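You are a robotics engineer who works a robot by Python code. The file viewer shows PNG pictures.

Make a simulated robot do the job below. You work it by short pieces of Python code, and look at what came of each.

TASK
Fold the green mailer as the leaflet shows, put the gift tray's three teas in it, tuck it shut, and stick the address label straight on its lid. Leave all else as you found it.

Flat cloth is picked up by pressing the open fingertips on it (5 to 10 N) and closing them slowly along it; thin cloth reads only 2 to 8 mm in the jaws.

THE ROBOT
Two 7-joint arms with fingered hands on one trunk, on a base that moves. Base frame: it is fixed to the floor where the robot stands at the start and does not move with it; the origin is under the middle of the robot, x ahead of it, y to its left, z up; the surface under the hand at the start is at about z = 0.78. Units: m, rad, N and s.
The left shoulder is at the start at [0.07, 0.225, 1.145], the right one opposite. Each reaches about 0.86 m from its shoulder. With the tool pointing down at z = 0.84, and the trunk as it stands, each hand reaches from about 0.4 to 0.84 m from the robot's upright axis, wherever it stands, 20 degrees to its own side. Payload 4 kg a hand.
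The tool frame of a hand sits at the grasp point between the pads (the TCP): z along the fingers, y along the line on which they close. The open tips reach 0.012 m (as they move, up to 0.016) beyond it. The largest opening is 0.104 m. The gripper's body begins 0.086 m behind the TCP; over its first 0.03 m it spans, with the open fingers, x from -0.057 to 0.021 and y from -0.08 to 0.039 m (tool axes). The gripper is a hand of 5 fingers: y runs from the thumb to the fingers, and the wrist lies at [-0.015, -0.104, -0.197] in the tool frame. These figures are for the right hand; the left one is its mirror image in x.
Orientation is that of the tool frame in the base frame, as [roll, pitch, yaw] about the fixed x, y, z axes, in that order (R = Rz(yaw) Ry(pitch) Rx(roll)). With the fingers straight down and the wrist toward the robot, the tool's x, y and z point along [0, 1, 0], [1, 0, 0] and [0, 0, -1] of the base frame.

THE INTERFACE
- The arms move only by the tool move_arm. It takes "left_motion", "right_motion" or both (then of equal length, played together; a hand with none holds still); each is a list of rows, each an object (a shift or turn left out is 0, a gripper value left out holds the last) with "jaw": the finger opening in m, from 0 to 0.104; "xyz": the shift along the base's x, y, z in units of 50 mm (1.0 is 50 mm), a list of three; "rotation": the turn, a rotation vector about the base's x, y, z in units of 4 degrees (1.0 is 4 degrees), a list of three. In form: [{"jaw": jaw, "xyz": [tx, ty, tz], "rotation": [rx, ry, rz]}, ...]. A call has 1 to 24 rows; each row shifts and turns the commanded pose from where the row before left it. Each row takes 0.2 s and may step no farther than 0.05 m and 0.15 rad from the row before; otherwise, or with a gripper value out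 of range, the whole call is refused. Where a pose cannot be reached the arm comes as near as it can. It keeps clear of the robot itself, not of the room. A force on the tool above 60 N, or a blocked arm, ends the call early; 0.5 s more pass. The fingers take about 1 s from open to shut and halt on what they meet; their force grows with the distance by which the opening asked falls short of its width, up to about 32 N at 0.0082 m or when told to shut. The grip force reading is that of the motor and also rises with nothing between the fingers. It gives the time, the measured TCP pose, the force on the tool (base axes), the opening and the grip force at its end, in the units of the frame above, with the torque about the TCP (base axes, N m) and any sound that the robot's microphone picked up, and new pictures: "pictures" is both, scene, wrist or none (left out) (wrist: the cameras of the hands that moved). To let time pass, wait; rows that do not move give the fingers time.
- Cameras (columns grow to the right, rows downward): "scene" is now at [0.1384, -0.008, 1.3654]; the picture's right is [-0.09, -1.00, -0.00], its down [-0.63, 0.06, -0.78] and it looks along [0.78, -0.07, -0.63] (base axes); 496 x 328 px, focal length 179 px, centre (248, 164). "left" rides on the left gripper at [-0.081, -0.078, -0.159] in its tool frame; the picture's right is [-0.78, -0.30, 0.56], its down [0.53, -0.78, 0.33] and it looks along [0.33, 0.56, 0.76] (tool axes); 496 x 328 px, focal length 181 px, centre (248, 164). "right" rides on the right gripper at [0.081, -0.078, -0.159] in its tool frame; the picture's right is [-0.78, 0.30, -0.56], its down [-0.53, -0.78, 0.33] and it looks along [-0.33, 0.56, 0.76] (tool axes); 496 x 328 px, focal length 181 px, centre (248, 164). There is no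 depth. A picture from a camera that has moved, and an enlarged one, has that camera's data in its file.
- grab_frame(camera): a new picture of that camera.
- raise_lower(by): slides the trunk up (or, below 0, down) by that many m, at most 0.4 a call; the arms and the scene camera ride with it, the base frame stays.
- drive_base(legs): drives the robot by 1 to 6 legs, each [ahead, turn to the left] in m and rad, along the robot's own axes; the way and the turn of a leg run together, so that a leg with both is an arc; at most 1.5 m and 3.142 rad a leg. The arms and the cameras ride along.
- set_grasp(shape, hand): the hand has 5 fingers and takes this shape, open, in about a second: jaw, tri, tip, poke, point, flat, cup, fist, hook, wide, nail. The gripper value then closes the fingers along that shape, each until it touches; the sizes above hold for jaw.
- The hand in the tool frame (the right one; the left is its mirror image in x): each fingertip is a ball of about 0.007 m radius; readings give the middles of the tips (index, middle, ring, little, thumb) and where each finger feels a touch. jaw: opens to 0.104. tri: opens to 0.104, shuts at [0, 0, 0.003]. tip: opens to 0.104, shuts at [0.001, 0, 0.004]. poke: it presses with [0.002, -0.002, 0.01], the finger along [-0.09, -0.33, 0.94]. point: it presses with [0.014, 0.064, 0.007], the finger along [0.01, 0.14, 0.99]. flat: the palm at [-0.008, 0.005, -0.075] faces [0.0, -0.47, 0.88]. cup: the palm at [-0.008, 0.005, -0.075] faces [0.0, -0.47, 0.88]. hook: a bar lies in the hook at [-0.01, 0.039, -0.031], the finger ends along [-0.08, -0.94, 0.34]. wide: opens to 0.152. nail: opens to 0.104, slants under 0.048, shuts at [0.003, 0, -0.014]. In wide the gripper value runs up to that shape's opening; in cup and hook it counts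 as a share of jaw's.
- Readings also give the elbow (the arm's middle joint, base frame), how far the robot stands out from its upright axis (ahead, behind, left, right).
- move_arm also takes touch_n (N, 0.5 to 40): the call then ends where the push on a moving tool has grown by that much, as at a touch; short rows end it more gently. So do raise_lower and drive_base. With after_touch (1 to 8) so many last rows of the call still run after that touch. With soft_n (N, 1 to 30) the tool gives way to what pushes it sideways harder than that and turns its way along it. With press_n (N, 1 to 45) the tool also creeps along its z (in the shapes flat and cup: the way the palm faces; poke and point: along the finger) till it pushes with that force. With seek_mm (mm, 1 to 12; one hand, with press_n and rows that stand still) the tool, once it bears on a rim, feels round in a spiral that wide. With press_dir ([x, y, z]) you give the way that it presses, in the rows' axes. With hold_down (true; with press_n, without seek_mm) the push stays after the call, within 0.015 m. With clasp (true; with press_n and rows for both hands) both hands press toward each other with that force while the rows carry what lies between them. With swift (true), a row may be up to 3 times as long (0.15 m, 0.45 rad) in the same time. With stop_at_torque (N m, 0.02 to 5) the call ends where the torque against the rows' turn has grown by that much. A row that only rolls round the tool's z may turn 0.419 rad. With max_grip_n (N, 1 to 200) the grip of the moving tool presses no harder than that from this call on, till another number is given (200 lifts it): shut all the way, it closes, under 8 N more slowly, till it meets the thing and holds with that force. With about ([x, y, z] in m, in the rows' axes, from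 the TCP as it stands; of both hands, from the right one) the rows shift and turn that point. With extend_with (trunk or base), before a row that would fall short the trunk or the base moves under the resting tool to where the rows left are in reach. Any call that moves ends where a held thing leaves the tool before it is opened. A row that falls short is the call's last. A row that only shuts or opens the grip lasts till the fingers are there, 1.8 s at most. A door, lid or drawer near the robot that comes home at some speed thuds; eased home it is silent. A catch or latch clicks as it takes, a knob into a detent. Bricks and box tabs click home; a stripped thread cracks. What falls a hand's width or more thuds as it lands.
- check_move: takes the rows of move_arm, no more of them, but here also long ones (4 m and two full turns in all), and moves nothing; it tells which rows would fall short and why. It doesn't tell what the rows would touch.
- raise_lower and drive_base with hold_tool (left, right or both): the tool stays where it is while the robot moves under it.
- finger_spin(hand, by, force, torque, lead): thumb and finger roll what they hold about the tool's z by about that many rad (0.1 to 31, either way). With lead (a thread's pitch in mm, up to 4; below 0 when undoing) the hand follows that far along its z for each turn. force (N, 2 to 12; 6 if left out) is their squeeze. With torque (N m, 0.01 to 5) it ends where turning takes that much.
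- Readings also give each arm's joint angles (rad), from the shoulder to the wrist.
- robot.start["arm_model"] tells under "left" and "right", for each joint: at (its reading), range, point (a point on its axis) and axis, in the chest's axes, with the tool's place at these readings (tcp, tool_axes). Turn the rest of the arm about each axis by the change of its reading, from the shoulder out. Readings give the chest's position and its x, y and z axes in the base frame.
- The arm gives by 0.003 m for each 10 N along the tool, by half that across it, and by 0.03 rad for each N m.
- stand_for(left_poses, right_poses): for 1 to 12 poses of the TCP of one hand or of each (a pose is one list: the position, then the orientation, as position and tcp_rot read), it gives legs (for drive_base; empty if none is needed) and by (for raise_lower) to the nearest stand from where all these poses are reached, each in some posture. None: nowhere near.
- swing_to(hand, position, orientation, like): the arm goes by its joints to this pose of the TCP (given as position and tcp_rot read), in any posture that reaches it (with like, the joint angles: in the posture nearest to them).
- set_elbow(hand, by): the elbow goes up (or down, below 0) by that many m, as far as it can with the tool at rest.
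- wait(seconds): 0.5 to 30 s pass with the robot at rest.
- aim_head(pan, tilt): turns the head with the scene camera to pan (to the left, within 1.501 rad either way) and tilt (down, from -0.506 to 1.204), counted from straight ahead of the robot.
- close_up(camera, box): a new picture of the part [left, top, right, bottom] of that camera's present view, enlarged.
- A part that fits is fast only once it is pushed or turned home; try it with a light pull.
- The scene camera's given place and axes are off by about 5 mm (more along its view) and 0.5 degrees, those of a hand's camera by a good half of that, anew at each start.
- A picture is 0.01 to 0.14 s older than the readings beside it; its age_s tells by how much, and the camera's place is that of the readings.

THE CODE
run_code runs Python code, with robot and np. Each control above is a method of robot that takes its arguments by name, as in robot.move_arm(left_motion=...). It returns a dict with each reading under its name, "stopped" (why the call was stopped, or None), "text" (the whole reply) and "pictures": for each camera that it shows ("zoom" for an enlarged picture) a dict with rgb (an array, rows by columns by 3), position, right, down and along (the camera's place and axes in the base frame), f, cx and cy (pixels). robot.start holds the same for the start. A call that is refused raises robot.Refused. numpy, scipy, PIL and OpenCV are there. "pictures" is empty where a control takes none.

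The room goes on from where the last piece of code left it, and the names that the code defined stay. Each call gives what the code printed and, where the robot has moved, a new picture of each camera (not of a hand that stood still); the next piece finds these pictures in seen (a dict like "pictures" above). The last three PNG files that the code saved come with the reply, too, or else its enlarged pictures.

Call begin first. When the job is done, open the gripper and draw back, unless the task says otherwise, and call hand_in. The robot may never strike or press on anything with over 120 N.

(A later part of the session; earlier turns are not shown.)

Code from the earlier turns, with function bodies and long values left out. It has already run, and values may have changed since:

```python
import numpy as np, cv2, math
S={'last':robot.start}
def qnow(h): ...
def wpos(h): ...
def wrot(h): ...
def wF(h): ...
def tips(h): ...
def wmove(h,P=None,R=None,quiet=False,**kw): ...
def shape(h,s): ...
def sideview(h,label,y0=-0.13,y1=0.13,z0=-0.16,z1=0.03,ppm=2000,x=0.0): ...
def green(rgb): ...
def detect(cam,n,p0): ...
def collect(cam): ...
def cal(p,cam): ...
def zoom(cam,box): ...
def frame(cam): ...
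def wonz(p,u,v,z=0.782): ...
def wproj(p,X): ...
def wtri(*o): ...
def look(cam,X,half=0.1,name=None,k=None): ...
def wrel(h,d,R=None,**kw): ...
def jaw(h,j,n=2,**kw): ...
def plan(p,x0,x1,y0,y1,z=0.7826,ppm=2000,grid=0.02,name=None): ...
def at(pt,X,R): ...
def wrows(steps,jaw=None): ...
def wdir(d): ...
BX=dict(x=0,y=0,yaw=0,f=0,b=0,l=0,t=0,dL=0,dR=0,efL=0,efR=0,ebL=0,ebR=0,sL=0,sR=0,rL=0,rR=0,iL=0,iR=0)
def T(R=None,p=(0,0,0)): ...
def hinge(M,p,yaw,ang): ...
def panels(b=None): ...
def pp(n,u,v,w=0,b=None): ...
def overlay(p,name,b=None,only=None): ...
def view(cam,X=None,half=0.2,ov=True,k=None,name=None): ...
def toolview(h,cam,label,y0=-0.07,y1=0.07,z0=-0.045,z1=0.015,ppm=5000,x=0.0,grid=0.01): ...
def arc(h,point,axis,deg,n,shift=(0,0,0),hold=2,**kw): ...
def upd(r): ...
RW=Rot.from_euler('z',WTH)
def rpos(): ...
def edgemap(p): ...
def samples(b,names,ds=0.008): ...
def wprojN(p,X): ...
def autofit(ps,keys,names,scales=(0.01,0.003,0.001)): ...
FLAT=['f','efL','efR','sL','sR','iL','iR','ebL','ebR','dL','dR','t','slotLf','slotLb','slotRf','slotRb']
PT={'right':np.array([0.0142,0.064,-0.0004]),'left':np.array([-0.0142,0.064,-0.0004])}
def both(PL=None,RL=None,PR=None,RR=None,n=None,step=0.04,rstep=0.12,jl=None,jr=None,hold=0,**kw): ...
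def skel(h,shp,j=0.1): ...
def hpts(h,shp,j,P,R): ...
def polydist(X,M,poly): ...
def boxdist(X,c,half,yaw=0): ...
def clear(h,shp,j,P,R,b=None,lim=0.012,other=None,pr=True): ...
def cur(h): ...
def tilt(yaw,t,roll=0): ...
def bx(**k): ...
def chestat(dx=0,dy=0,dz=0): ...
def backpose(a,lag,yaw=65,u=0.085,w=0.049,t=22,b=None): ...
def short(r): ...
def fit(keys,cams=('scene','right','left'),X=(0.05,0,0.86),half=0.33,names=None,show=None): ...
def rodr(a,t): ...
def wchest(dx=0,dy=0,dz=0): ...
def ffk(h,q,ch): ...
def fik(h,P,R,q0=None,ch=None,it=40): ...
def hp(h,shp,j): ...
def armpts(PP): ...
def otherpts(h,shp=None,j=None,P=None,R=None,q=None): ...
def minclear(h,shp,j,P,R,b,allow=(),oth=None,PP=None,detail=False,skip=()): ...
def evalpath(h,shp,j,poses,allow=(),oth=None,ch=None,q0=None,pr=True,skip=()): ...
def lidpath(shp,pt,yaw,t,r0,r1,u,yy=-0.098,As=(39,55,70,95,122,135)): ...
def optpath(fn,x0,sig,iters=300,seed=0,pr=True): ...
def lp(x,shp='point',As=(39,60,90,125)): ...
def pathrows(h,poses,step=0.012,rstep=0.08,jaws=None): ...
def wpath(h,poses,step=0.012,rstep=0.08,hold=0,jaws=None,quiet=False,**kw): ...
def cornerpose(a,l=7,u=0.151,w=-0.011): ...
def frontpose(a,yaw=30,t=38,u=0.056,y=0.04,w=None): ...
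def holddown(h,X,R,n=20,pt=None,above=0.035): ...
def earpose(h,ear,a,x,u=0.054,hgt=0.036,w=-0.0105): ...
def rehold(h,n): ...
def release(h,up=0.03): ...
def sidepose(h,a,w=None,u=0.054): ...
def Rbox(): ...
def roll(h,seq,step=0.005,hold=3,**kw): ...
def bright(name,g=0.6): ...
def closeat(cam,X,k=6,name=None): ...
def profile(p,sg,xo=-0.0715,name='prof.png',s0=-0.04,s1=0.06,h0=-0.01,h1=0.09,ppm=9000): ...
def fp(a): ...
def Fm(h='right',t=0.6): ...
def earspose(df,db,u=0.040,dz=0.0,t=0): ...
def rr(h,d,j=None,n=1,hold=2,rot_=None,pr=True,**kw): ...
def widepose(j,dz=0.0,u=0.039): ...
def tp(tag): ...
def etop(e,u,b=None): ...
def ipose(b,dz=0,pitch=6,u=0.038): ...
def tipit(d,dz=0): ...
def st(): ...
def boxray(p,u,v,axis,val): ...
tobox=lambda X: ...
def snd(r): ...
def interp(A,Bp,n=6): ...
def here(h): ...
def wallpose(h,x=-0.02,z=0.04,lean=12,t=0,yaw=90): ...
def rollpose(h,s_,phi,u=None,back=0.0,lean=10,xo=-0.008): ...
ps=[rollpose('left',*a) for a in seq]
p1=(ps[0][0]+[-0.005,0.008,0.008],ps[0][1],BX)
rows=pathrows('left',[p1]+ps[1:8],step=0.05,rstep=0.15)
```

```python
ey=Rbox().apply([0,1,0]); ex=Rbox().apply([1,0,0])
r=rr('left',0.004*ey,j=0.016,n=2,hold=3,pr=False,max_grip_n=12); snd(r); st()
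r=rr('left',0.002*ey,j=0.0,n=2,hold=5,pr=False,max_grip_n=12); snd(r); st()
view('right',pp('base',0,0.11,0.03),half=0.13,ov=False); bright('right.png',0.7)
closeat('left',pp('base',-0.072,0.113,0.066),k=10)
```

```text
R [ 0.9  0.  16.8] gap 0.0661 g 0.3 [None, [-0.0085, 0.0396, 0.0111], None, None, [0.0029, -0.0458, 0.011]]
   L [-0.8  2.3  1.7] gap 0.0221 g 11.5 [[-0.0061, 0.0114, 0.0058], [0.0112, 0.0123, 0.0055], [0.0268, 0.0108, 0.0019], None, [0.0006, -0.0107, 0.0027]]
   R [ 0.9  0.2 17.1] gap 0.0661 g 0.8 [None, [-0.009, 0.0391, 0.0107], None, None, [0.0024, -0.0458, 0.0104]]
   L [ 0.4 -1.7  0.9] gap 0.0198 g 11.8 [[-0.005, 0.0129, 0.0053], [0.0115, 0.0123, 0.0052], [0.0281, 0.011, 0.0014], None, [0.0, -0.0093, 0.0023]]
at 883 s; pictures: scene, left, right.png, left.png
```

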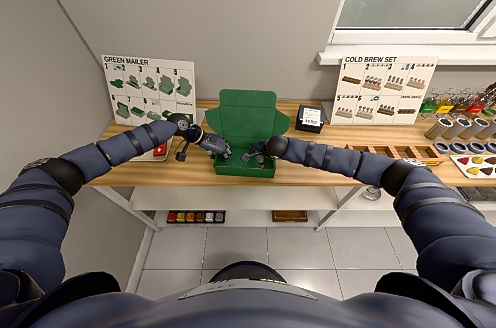

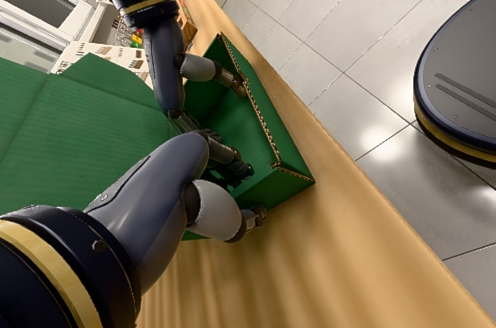

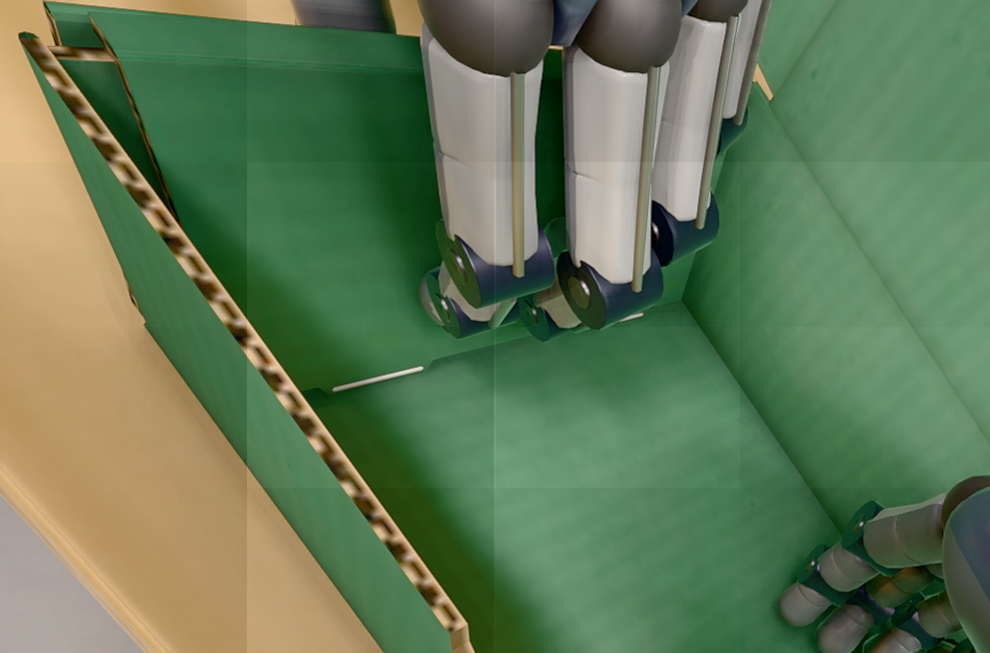

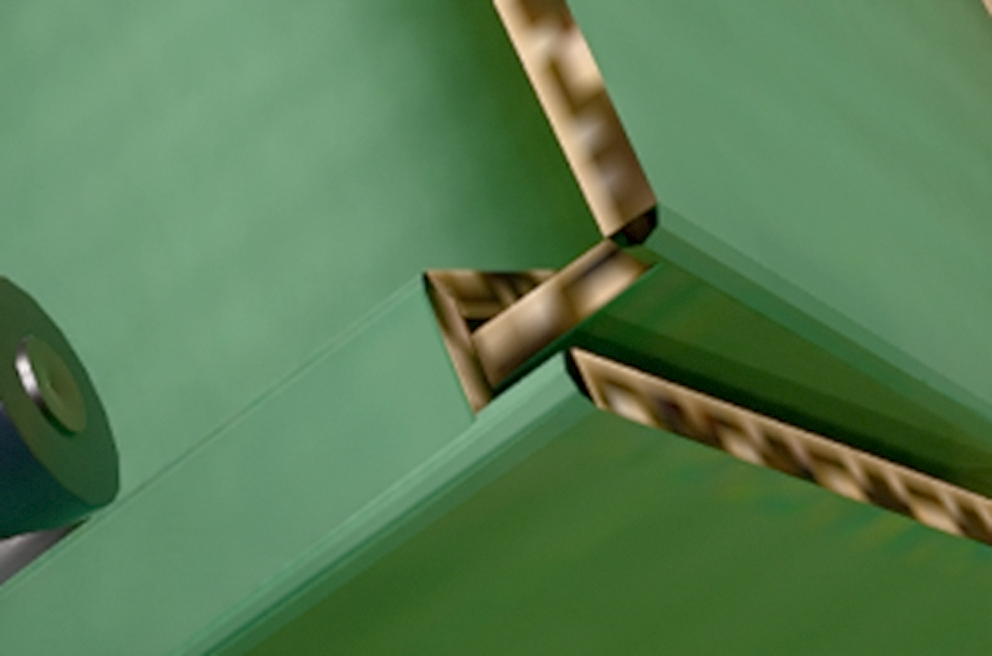

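```python
for g in (18,25,32):
    r=rr('left',[0,0,0],j=0.0,n=1,hold=5,pr=False,max_grip_n=g); snd(r); st()
    if 'click' in r['text'] or S['left_finger_gap']<0.012: break
view('right',pp('base',0,0.11,0.03),half=0.13,ov=False); bright('right.png',0.7)
closeat('left',pp('base',-0.072,0.113,0.066),k=10)
```

```text
R [ 1.1 -0.3 17. ] gap 0.0661 g 0.6 [None, [-0.0094, 0.0382, 0.0117], None, None, [0.0027, -0.0454, 0.0118]]
   L [ 0.3 -1.2  1.6] gap 0.0158 g 18.0 [[-0.0061, 0.0107, 0.0052], [0.0115, 0.0114, 0.0053], [0.0272, 0.0101, 0.0016], None, [0.0005, -0.0087, 0.0032]]
   R [ 0.6 -0.8 17.3] gap 0.0661 g 1.0 [None, [-0.0091, 0.0391, 0.0104], None, None, [0.0032, -0.0461, 0.0105]]
   L [1.2 2.1 1.6] gap 0.0148 g 25.4 [[-0.0075, 0.0085, 0.0043], [0.0108, 0.0084, 0.0032], [0.0273, 0.0078, -0.0002], None, [0.0005, -0.0072, 0.0022]]
   R [ 0.7 -1.6 17.4] gap 0.0666 g 0.9 [[0.0095, 0.0449, 0.0099], [-0.0085, 0.0397, 0.0107], None, None, [0.0021, -0.0464, 0.0105]]
   L [1.2 4.1 0.7] gap 0.0099 g 31.7 [[-0.0064, 0.0051, 0.0032], [0.0109, 0.0059, 0.0019], [0.0266, 0.0073, -0.0008], [0.0432, 0.0071, -0.0122], [-0.0001, -0.0038, 0.0006]]
at 887 s; pictures: scene, left, right.png, left.png
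```

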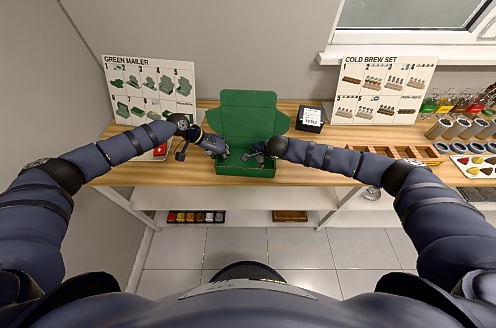

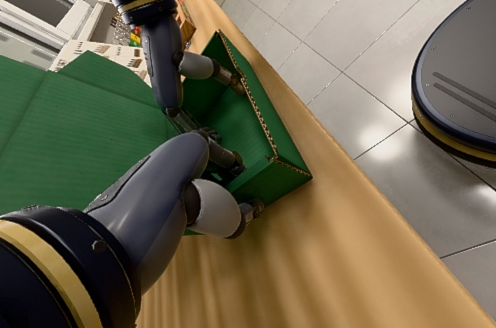

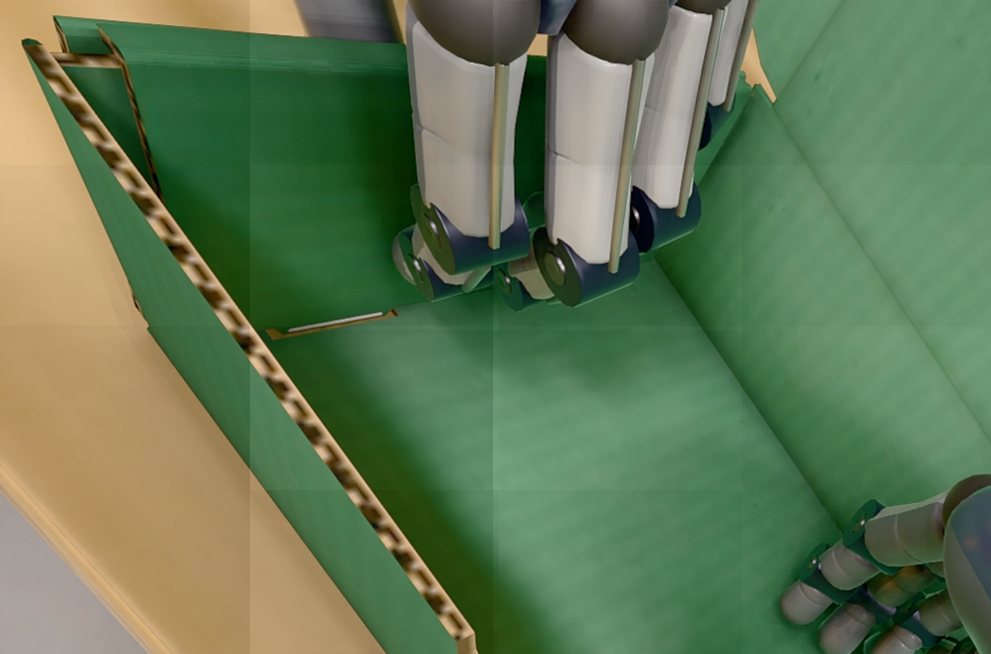

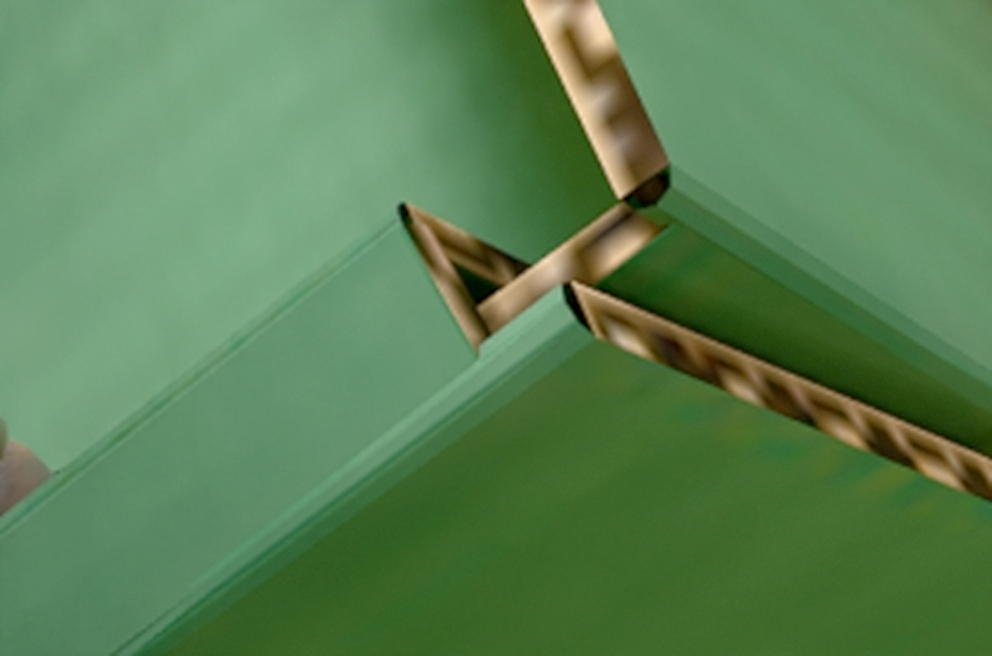

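```python
r=rr('left',0.002*ey,j=0.0,n=1,hold=4,pr=False,max_grip_n=5); snd(r); st()
release('right',0.04); r=rr('right',[-0.015,0,0.07],n=3,hold=2); snd(r); st()
BX.update(sL=90,rL=78,iL=102,efL=90,ebL=90)
fit(['x','y','yaw','f','b','l'],show=['scene'])
oth=otherpts('left'); res=[]
for yaw in (5,20,35,50):
    for t in (10,20,30):
        for roll_ in (0,-15):
            R=tilt(yaw,t,roll_); P=at(PT['right'],pp('base',-0.059,0.1085,0.079),R)
            q,e,PP=fik('right',P,R); d=minclear('right','point',0.1,P,R,BX,[('index','rL'),('index','iL'),('index','sL'),('index','efL'),('index','f')],oth,PP,True)
            res.append((round(float(d[0][0]),4),yaw,t,roll_,round(float(e),4),'%s-%s'%d[0][1:],np.round(q,2)))
for r_ in sorted(res,key=lambda t:-t[0])[:10]: print(r_)
```

```text
>> ['heard: click, click']
   R [ 1.2 -1.  17. ] gap 0.0666 g 1.0 [[0.0092, 0.0446, 0.0116], [-0.009, 0.0389, 0.0104], None, None, [0.0023, -0.0464, 0.011]]
   L [-1.5  2.2  1.2] gap 0.011 g 5.2 [[-0.0065, 0.0053, 0.0028], [0.0113, 0.0053, 0.0031], None, None, [0.0001, -0.0053, 0.002]]
right [ 0.0337 -0.0443  0.8651] F [ 0.3 -0.3  0.6] gap 0.0706 g 0.1 touch None  
   R [0.3 0.2 0.3] gap 0.0706 g 0.1 None
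   L [-0.1 -0.2  0.5] gap 0.0097 g 3.2 [[-0.0048, 0.0044, 0.004], [0.0106, 0.0069, 0.0042], None, None, [-0.001, -0.0038, 0.0024]]
{'x': 0.0629, 'y': -0.0021, 'yaw': -4.231, 'f': 82.0082, 'b': 87.6097, 'l': -2.8315} inliers 0.29
(0.0056, 5, 30, 0, 0.0001, 'index-OTHER', array([ 0.77,  0.12, -1.62,  1.76, -0.41, -1.57,  1.55]))
(0.0056, 5, 30, -15, 0.0003, 'index-OTHER', array([ 0.54, -0.05, -1.41,  1.61, -0.67, -1.67,  1.19]))
(0.0056, 20, 30, -15, 0.0001, 'index-OTHER', array([ 0.84,  0.15, -1.68,  1.79, -0.38, -1.55,  1.36]))
(0.0056, 35, 30, -15, 0.0001, 'index-OTHER', array([ 0.84,  0.33, -1.63,  1.88, -0.37, -1.21,  1.25]))
(0.0053, 5, 20, -15, 0.0003, 'index-OTHER', array([ 0.39, -0.14, -1.15,  1.66, -0.68, -1.62,  0.89]))
(0.0052, 20, 20, -15, 0.0002, 'index-OTHER', array([ 0.97,  0.13, -1.68,  1.82, -0.08, -1.61,  1.32]))
(0.0049, 50, 30, -15, 0.0, 'index-OTHER', array([ 0.83,  0.48, -1.54,  1.88, -0.29, -0.8 ,  1.08]))
(0.0048, 20, 30, 0, 0.0001, 'index-OTHER', array([ 0.77,  0.3 , -1.58,  1.87, -0.38, -1.25,  1.44]))
(0.0045, 35, 20, -15, 0.0, 'index-OTHER', array([ 0.96,  0.3 , -1.63,  1.91, -0.07, -1.3 ,  1.15]))
(0.0036, 5, 20, 0, 0.0002, 'index-OTHER', array([ 0.89,  0.11, -1.6 ,  1.81, -0.11, -1.62,  1.54]))
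at 890 s; pictures: scene, right, right.png, left.png, scene.png
```

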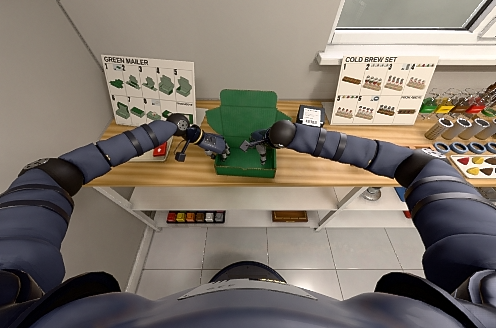

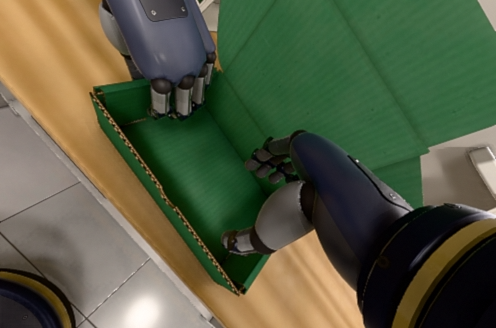

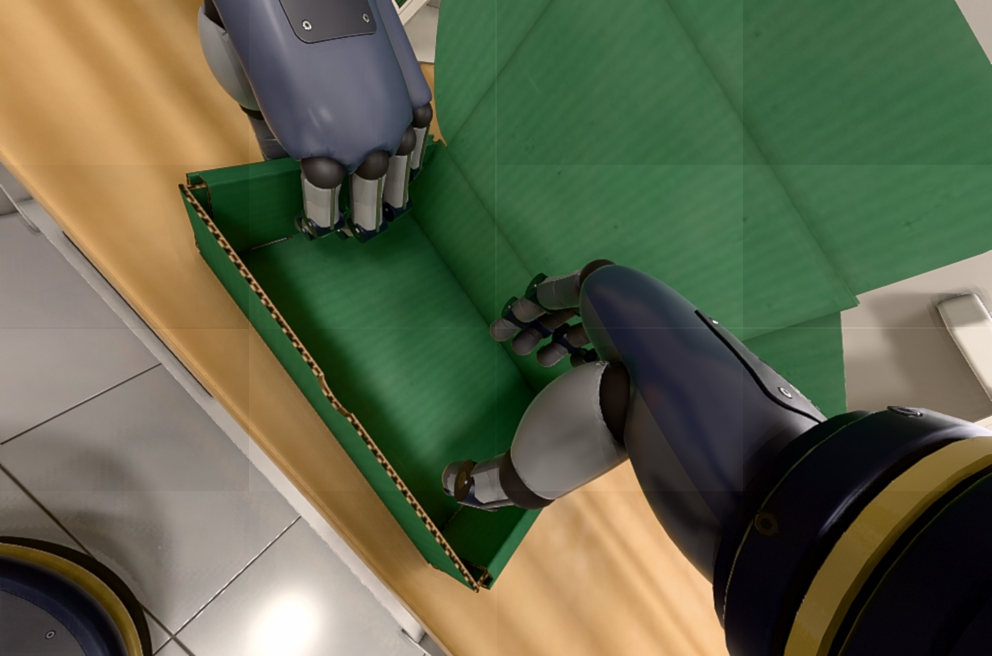

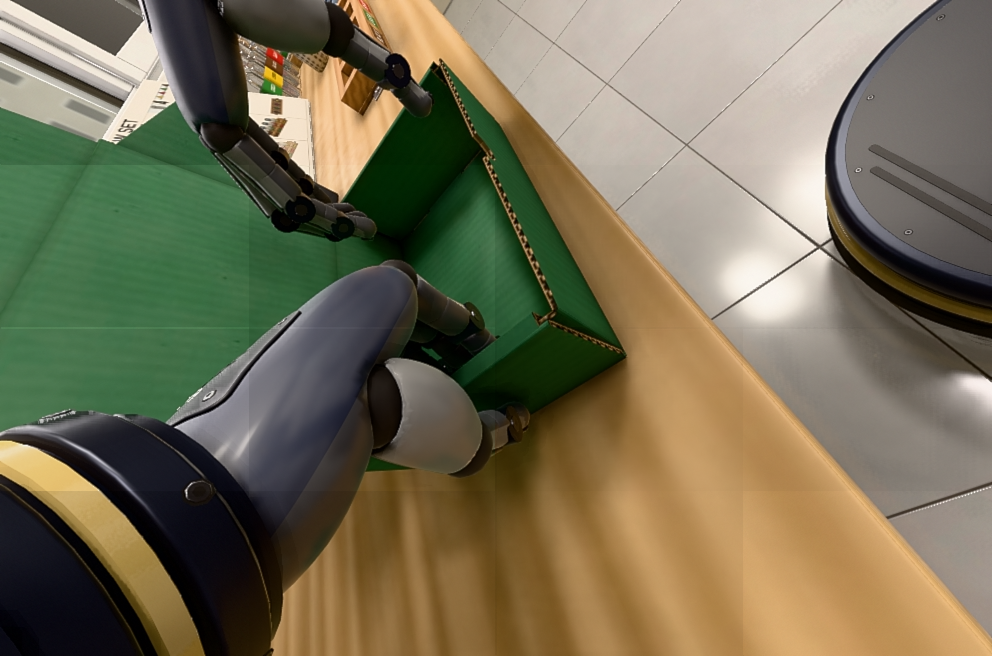

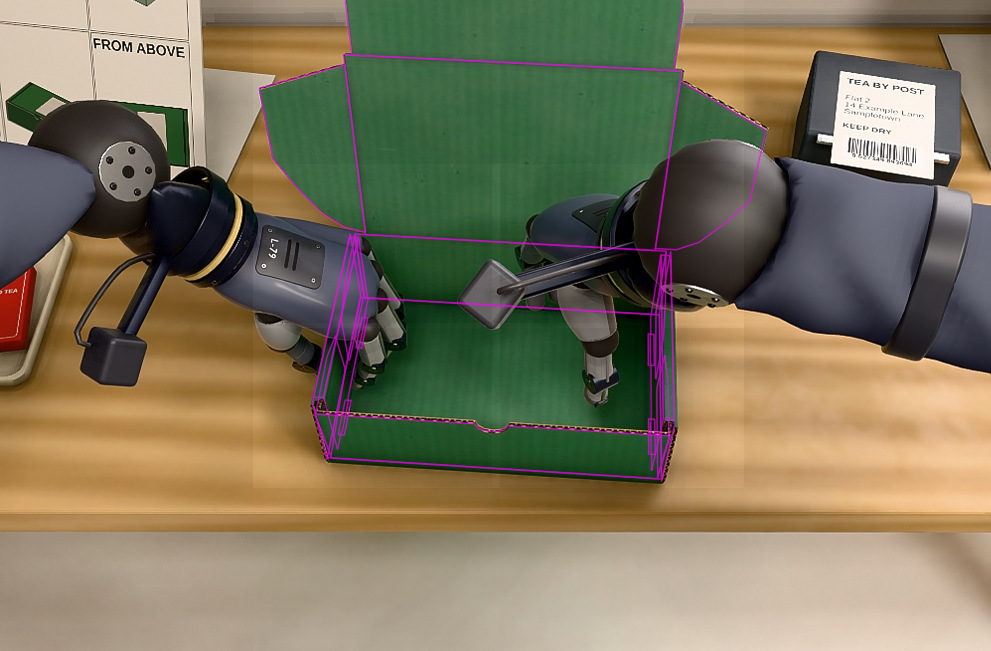

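```python
r=rr('left',[0,0,0],j=0.04,n=1,hold=3,pr=False); snd(r)
r=rr('left',[-0.012,0,0.07],n=4,hold=1,pr=False); snd(r)
wmove('left',[-0.04,0.17,0.95],tilt(-55,12),step=0.025,quiet=True); shape('left','point'); print(np.round(qnow('left'),2))
BX.update(rL=85,iL=95)
fit(['x','y','yaw','f','b','l'],show=['scene'])
view('right',pp('base',0,0.108,0.02),half=0.1,ov=False); bright('right.png',0.7)
closeat('right',pp('base',-0.039,0.108,0.0),k=12,name='b.png')
```

```text
[ 1.09  1.21 -1.26  2.11  1.45 -0.69 -0.12]
{'x': 0.0591, 'y': 0.0024, 'yaw': -4.6306, 'f': 85.2746, 'b': 81.9452, 'l': 5.906} inliers 0.23
at 898 s; pictures: scene, left, scene.png, right.png, b.png
```

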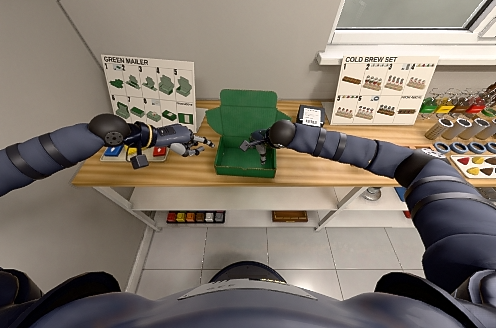

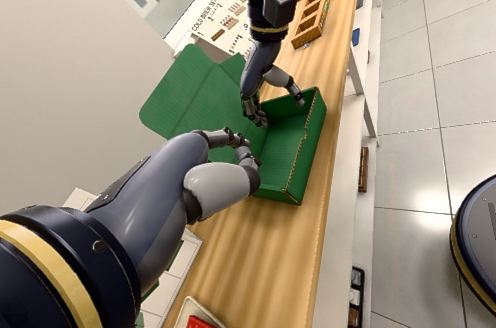

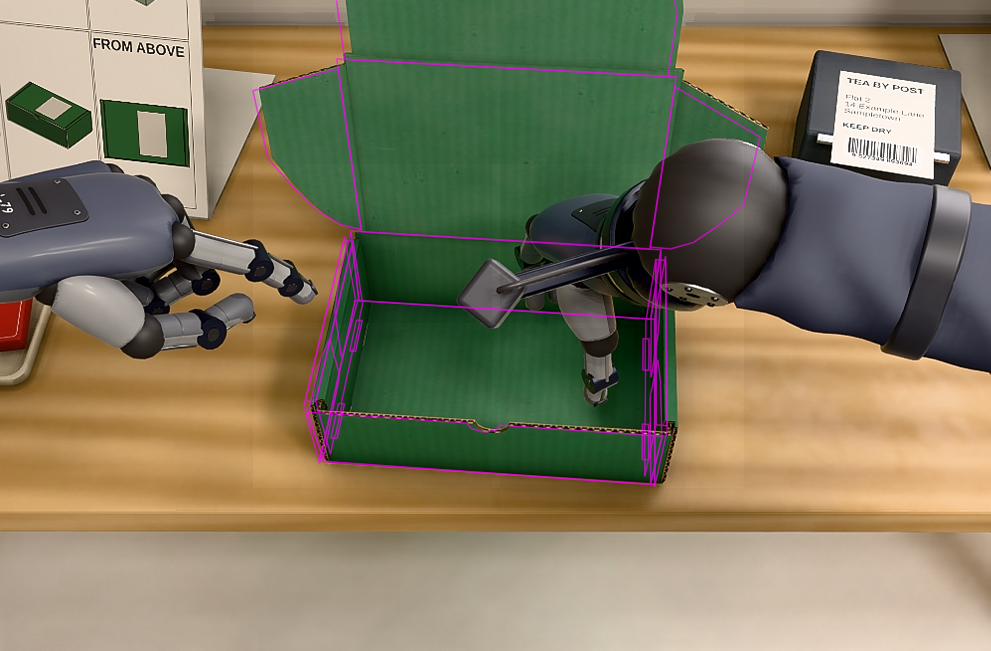

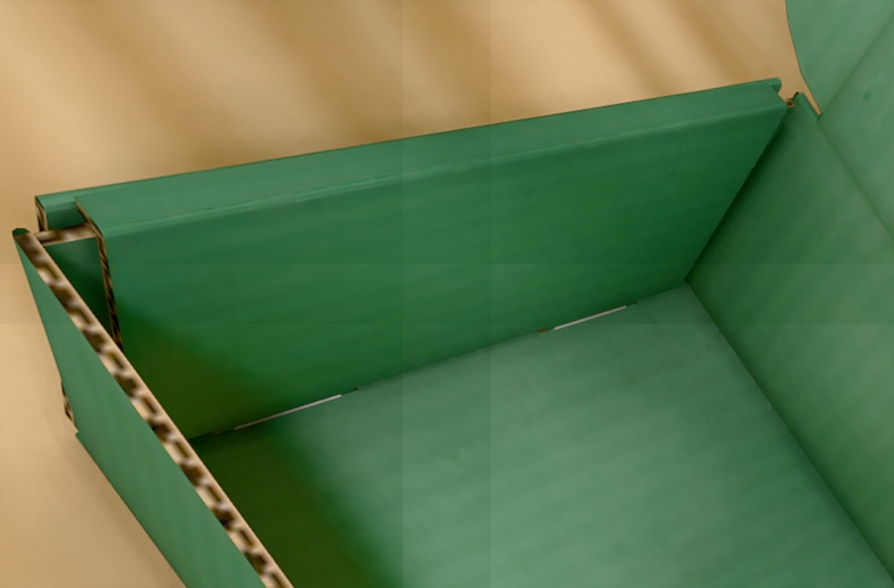

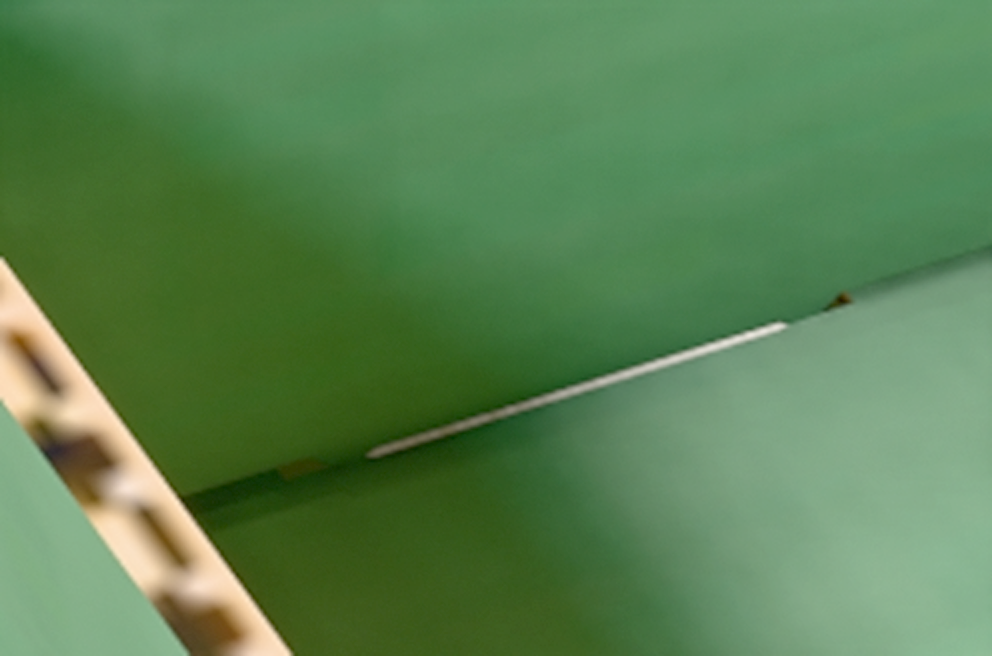

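```python
BX.update(x=0.062,y=-0.0025,yaw=-4.2,f=82.3,b=86,l=0)
fit(['x','y','yaw'],show=['scene'])
R=tilt(-35,12,8); X=pp('base',-0.015,0.1105,0.070); P=at(PT['left'],X+[0,0,0.007],R)
w=evalpath('left','point',0.1,interp(here('left'),(P+[0,0,0.03],R,BX),3)+[(P+[0,0,0.006],R,BX)],oth=otherpts('right'))
wpath('left',[(P+[0,0,0.03],R)],step=0.02,hold=3); wpath('left',[(P+[0,0,0.006],R)],step=0.01,hold=3)
print(np.round(tobox(tips('left')[0]),4))
zr=closeat('right',X,k=6); zl=closeat('left',X,k=6)
print(wproj(zr,tips('left')[0]),wproj(zl,tips('left')[0]))
```

```text
{'x': 0.0629, 'y': 0.002, 'yaw': -4.5645} inliers 0.21
[-0.023  0.166  0.926] q [ 1.06  1.16 -1.3   2.11  1.12 -0.67  0.17] e 0.0000 ['index-rL 79', 'index-iL 80', 'index-sL 82', 'index-efL 83']
[-0.005  0.164  0.902] q [ 0.99  1.09 -1.3   2.1   0.81 -0.72  0.44] e 0.0001 ['index-rL 54', 'index-iL 55', 'index-efL 56', 'index-sL 56']
[0.013 0.161 0.877] q [ 0.91  1.   -1.28  2.06  0.55 -0.81  0.64] e 0.0001 ['index-rL 29', 'index-iL 30', 'index-sL 31', 'index-efL 36']
[0.013 0.161 0.853] q [ 0.87  0.98 -1.29  2.02  0.49 -0.76  0.66] e 0.0000 ['index-rL 6', 'index-iL 6', 'index-sL 8', 'index-efL 14']
left P [0.016  0.1595 0.8761] F [-0.9  0.3  0. ] touch None q [ 0.9   1.   -1.26  2.05  0.55 -0.8   0.64]
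left P [0.0124 0.1615 0.8513] F [-0.  -0.3 -0.4] touch None q [ 0.84  0.99 -1.26  2.02  0.48 -0.76  0.65]
[-0.0177  0.1124  0.0805]
[480.0345 228.8592] [427.7611 304.7104]
at 901 s; pictures: scene, left, scene.png, right.png, left.png
```

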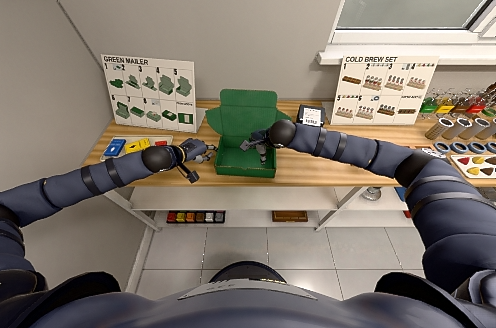

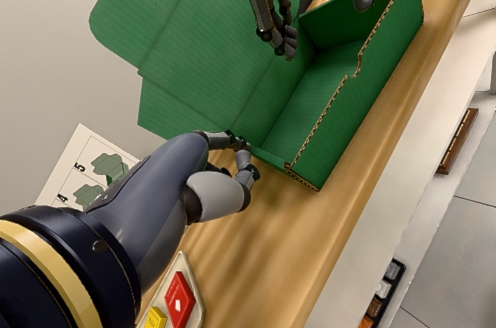

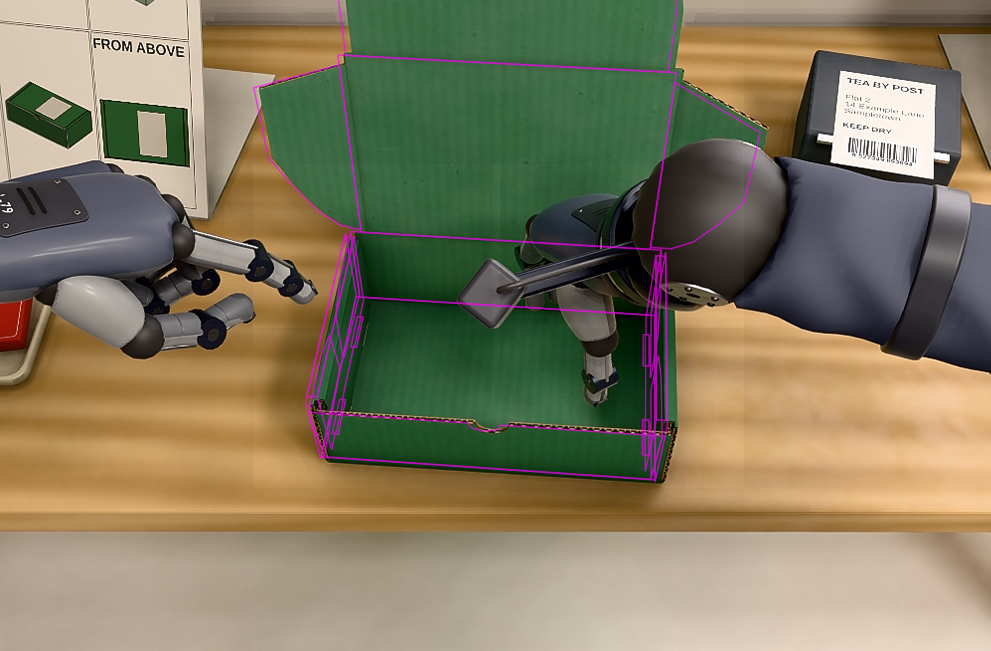

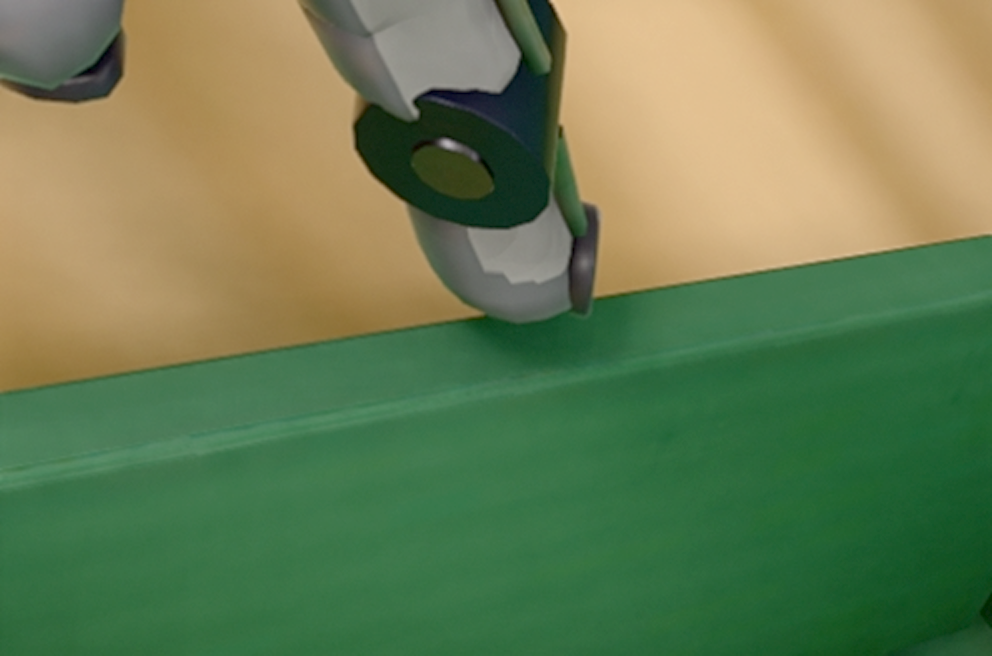

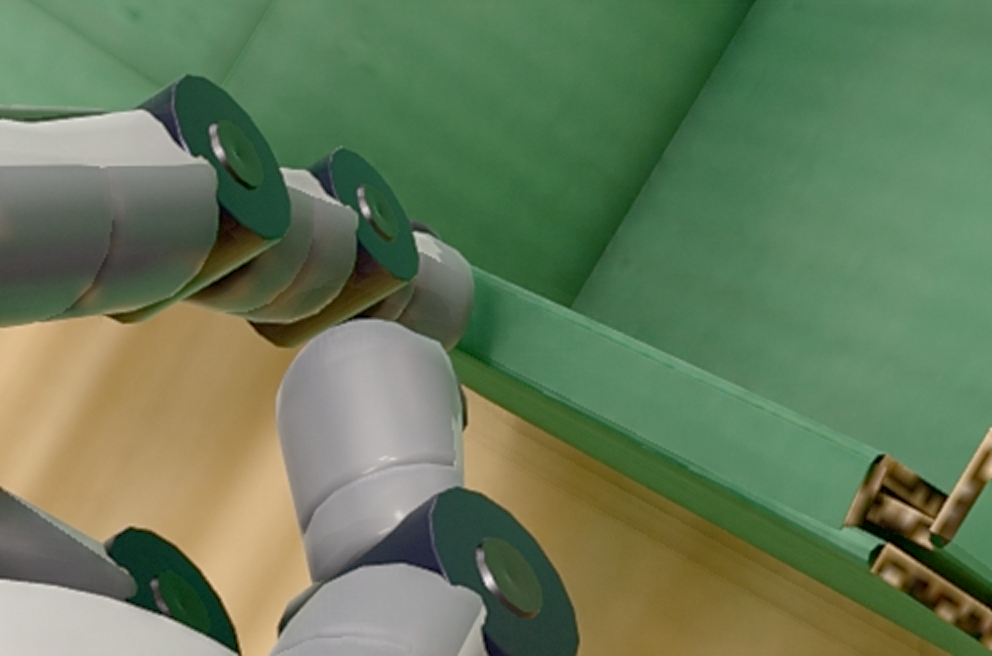

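```python
BX.update(y=-0.002)
rr('left',-0.001*ey+[0,0,-0.003],n=1,hold=1,pr=False)
for k in range(13):
    r=rr('left',0.0003*ey+[0,0,-0.0025],n=2,hold=3,pr=False); snd(r); t=S.get('left_touch')
    print(np.round(RW.inv().apply(S['left_mean force']),1),None if not t or t[0] is None else np.round(tobox(wpos('left')+wrot('left').apply(t[0])),4))
    if S['left_mean force'][2]>17: break
zl=closeat('left',X,k=6); view('right',pp('base',0,0.108,0.03),half=0.1,ov=False); bright('right.png',0.7)
closeat('right',pp('base',-0.039,0.108,0.0),k=12,name='b.png')
```

```text
[ 0.1 -0.2 -0.3] None
[-0.3  0.2  0.6] [-0.0185  0.1157  0.0694]
[-0.5  0.7  2.2] [-0.0172  0.1159  0.0689]
[-0.7  0.5  4.4] [-0.0146  0.1125  0.0702]
[-1.1  0.1  7.8] [-0.0132  0.112   0.0703]
[-1.4  0.6 10.5] [-0.0151  0.1117  0.0704]
[-2.3  1.  13.6] [-0.0133  0.1128  0.0697]
[-3.4  1.7 15.7] [-0.0135  0.1124  0.0697]
[-2.7  1.9 19. ] [-0.0132  0.1118  0.0681]
at 912 s; pictures: scene, left, left.png, right.png, b.png
```

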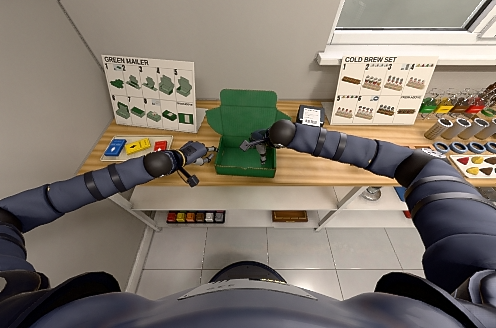

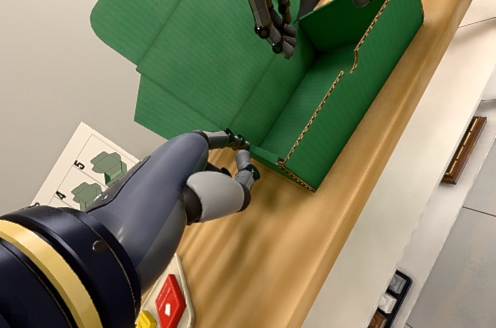

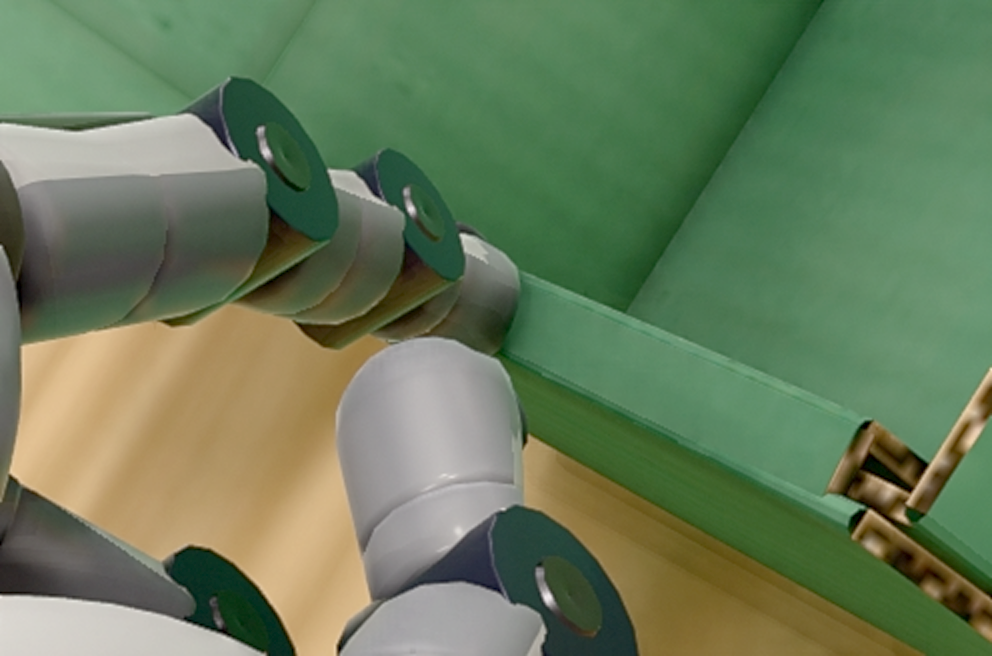

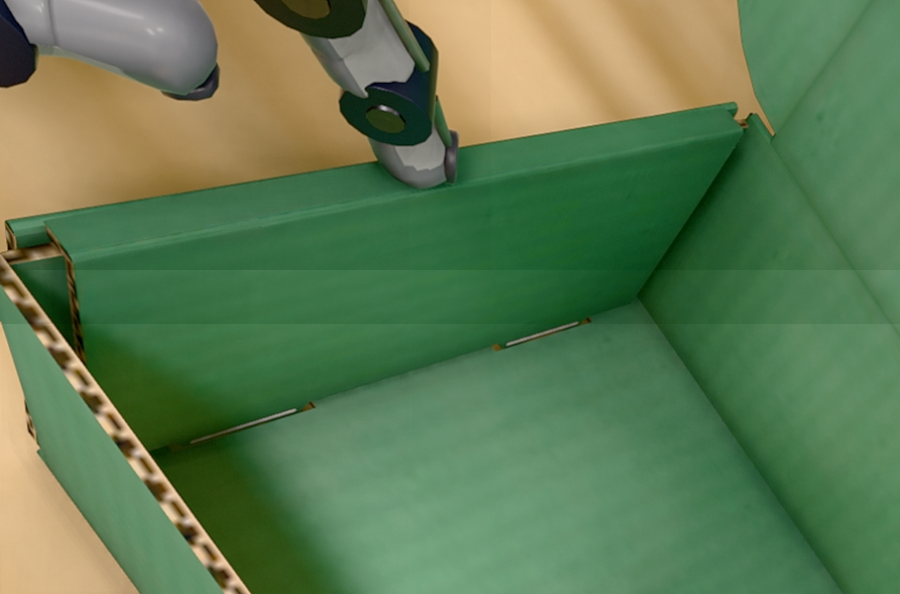

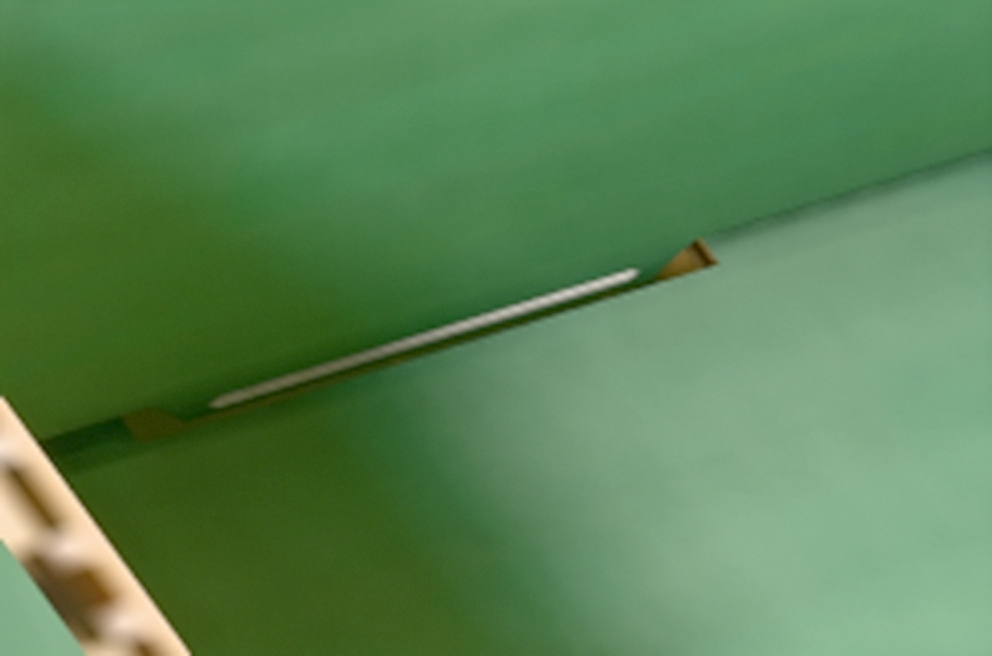

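```python
rr('right',[-0.05,-0.03,0.07],n=4,hold=2,pr=False)
BX.update(rL=90,iL=90,rR=90,iR=90)
fit(['x','y','yaw','f','b','l','t','dR','dL'],cams=('scene',),show=['scene'],half=0.36,X=(0.08,0,0.9))
print(FLAT)
def tuckpose(t,l,lead,yv=-0.02,u=0.047):
    b=bx(t=t,l=l); X=pp('t',u,yv,0,b); R=Rbox()*tilt(0,b['b']+l+t-90+lead); return at(np.array([0,0,0.003]),X,R),R,b
tps=[tuckpose(*a) for a in ((0,0,6),(3,4,10),(15,0,10),(35,-5,8),(60,-9,3),(80,-11,-3),(100,-12,-8))]
oth=otherpts('left')
evalpath('right','tri',0.004,tps,allow=[('index','t'),('middle','t'),('thumb','t')],oth=oth)
```

```text
{'x': 0.0535, 'y': 0.0013, 'yaw': -4.5305, 'f': 89.691, 'b': 76.0474, 'l': 11.1621, 't': -6.2324, 'dR': -17.7565, 'dL': -2.0886} inliers 0.39
['f', 'efL', 'efR', 'sL', 'sR', 'iL', 'iR', 'ebL', 'ebR', 'dL', 'dR', 't', 'slotLf', 'slotLb', 'slotRf', 'slotRb']
[ 0.188 -0.029  1.036] q [ 1.55  0.09 -1.31  0.91  1.01 -1.43  0.86] e 0.0001 ['ring-t 19', 'thumb-l 39', 'middle-dR 84', 'index-dL 123']
[ 0.172 -0.028  1.039] q [ 1.52  0.22 -1.37  1.25  0.85 -1.4   1.1 ] e 0.0000 ['ring-t 19', 'thumb-l 39', 'middle-dR 84', 'index-dL 123']
[ 0.175 -0.028  1.038] q [ 1.5   0.26 -1.41  1.37  0.7  -1.37  1.21] e 0.0001 ['ring-t 19', 'thumb-l 39', 'middle-dR 84', 'index-dL 123']
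[ 0.175 -0.028  1.032] q [ 1.45  0.31 -1.49  1.53  0.42 -1.35  1.4 ] e 0.0000 ['ring-t 19', 'thumb-l 39', 'middle-dR 84', 'index-dL 123']
[ 0.168 -0.028  1.02 ] q [ 1.37  0.34 -1.59  1.64  0.02 -1.39  1.61] e 0.0000 ['ring-t 19', 'middle-l 40', 'middle-dR 83', 'index-dL 122']
[ 0.162 -0.027  1.007] q [ 1.28  0.33 -1.66  1.65 -0.3  -1.43  1.73] e 0.0002 ['ring-t 19', 'middle-l 39', 'middle-dR 81', 'cam-OTHER 83']
[ 0.157 -0.027  0.992] q [ 1.15  0.3  -1.71  1.55 -0.66 -1.48  1.86] e 0.0000 ['ring-t 19', 'middle-l 39', 'cam-OTHER 40', 'wrist-f 78']
at 914 s; pictures: scene, right, scene.png
```

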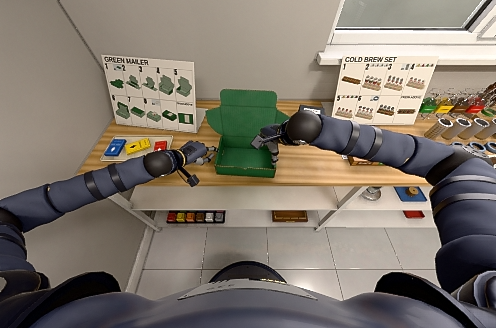

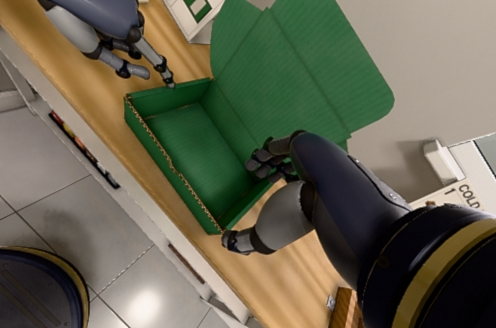

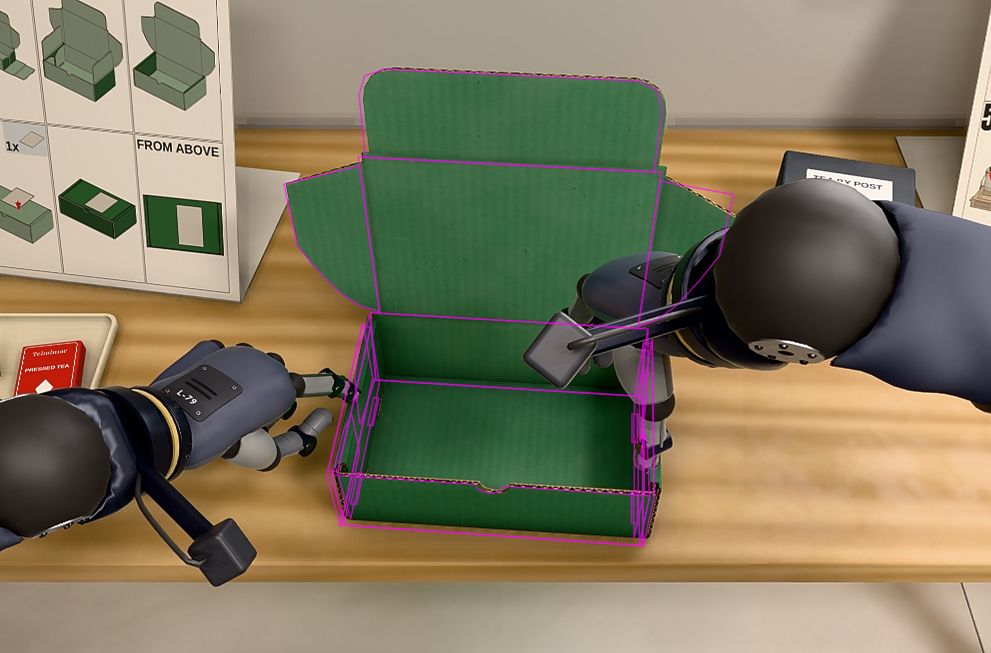

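```python
BX.update(x=0.062,y=-0.003,yaw=-4.3,f=82.3,b=86,l=0,t=0,dR=19,dL=0)
FLAT=['f','sL','sR','dL','dR','t']
fit(['x','y','yaw'],cams=('scene',),show=[],half=0.36,X=(0.08,0,0.9))
fit(['x','y','yaw','f','l','t','dR','dL'],cams=('scene','right'),show=['scene','right'],half=0.36,X=(0.08,0,0.9))
```

```text
{'x': 0.0631, 'y': -0.0024, 'yaw': -4.1691} inliers 0.74
{'x': 0.062, 'y': -0.0022, 'yaw': -4.4106, 'f': 85.3719, 'l': -0.5267, 't': 0.2818, 'dR': -22.081, 'dL': 1.2557} inliers 0.64
at 914 s; pictures: scene.png, right.png
```

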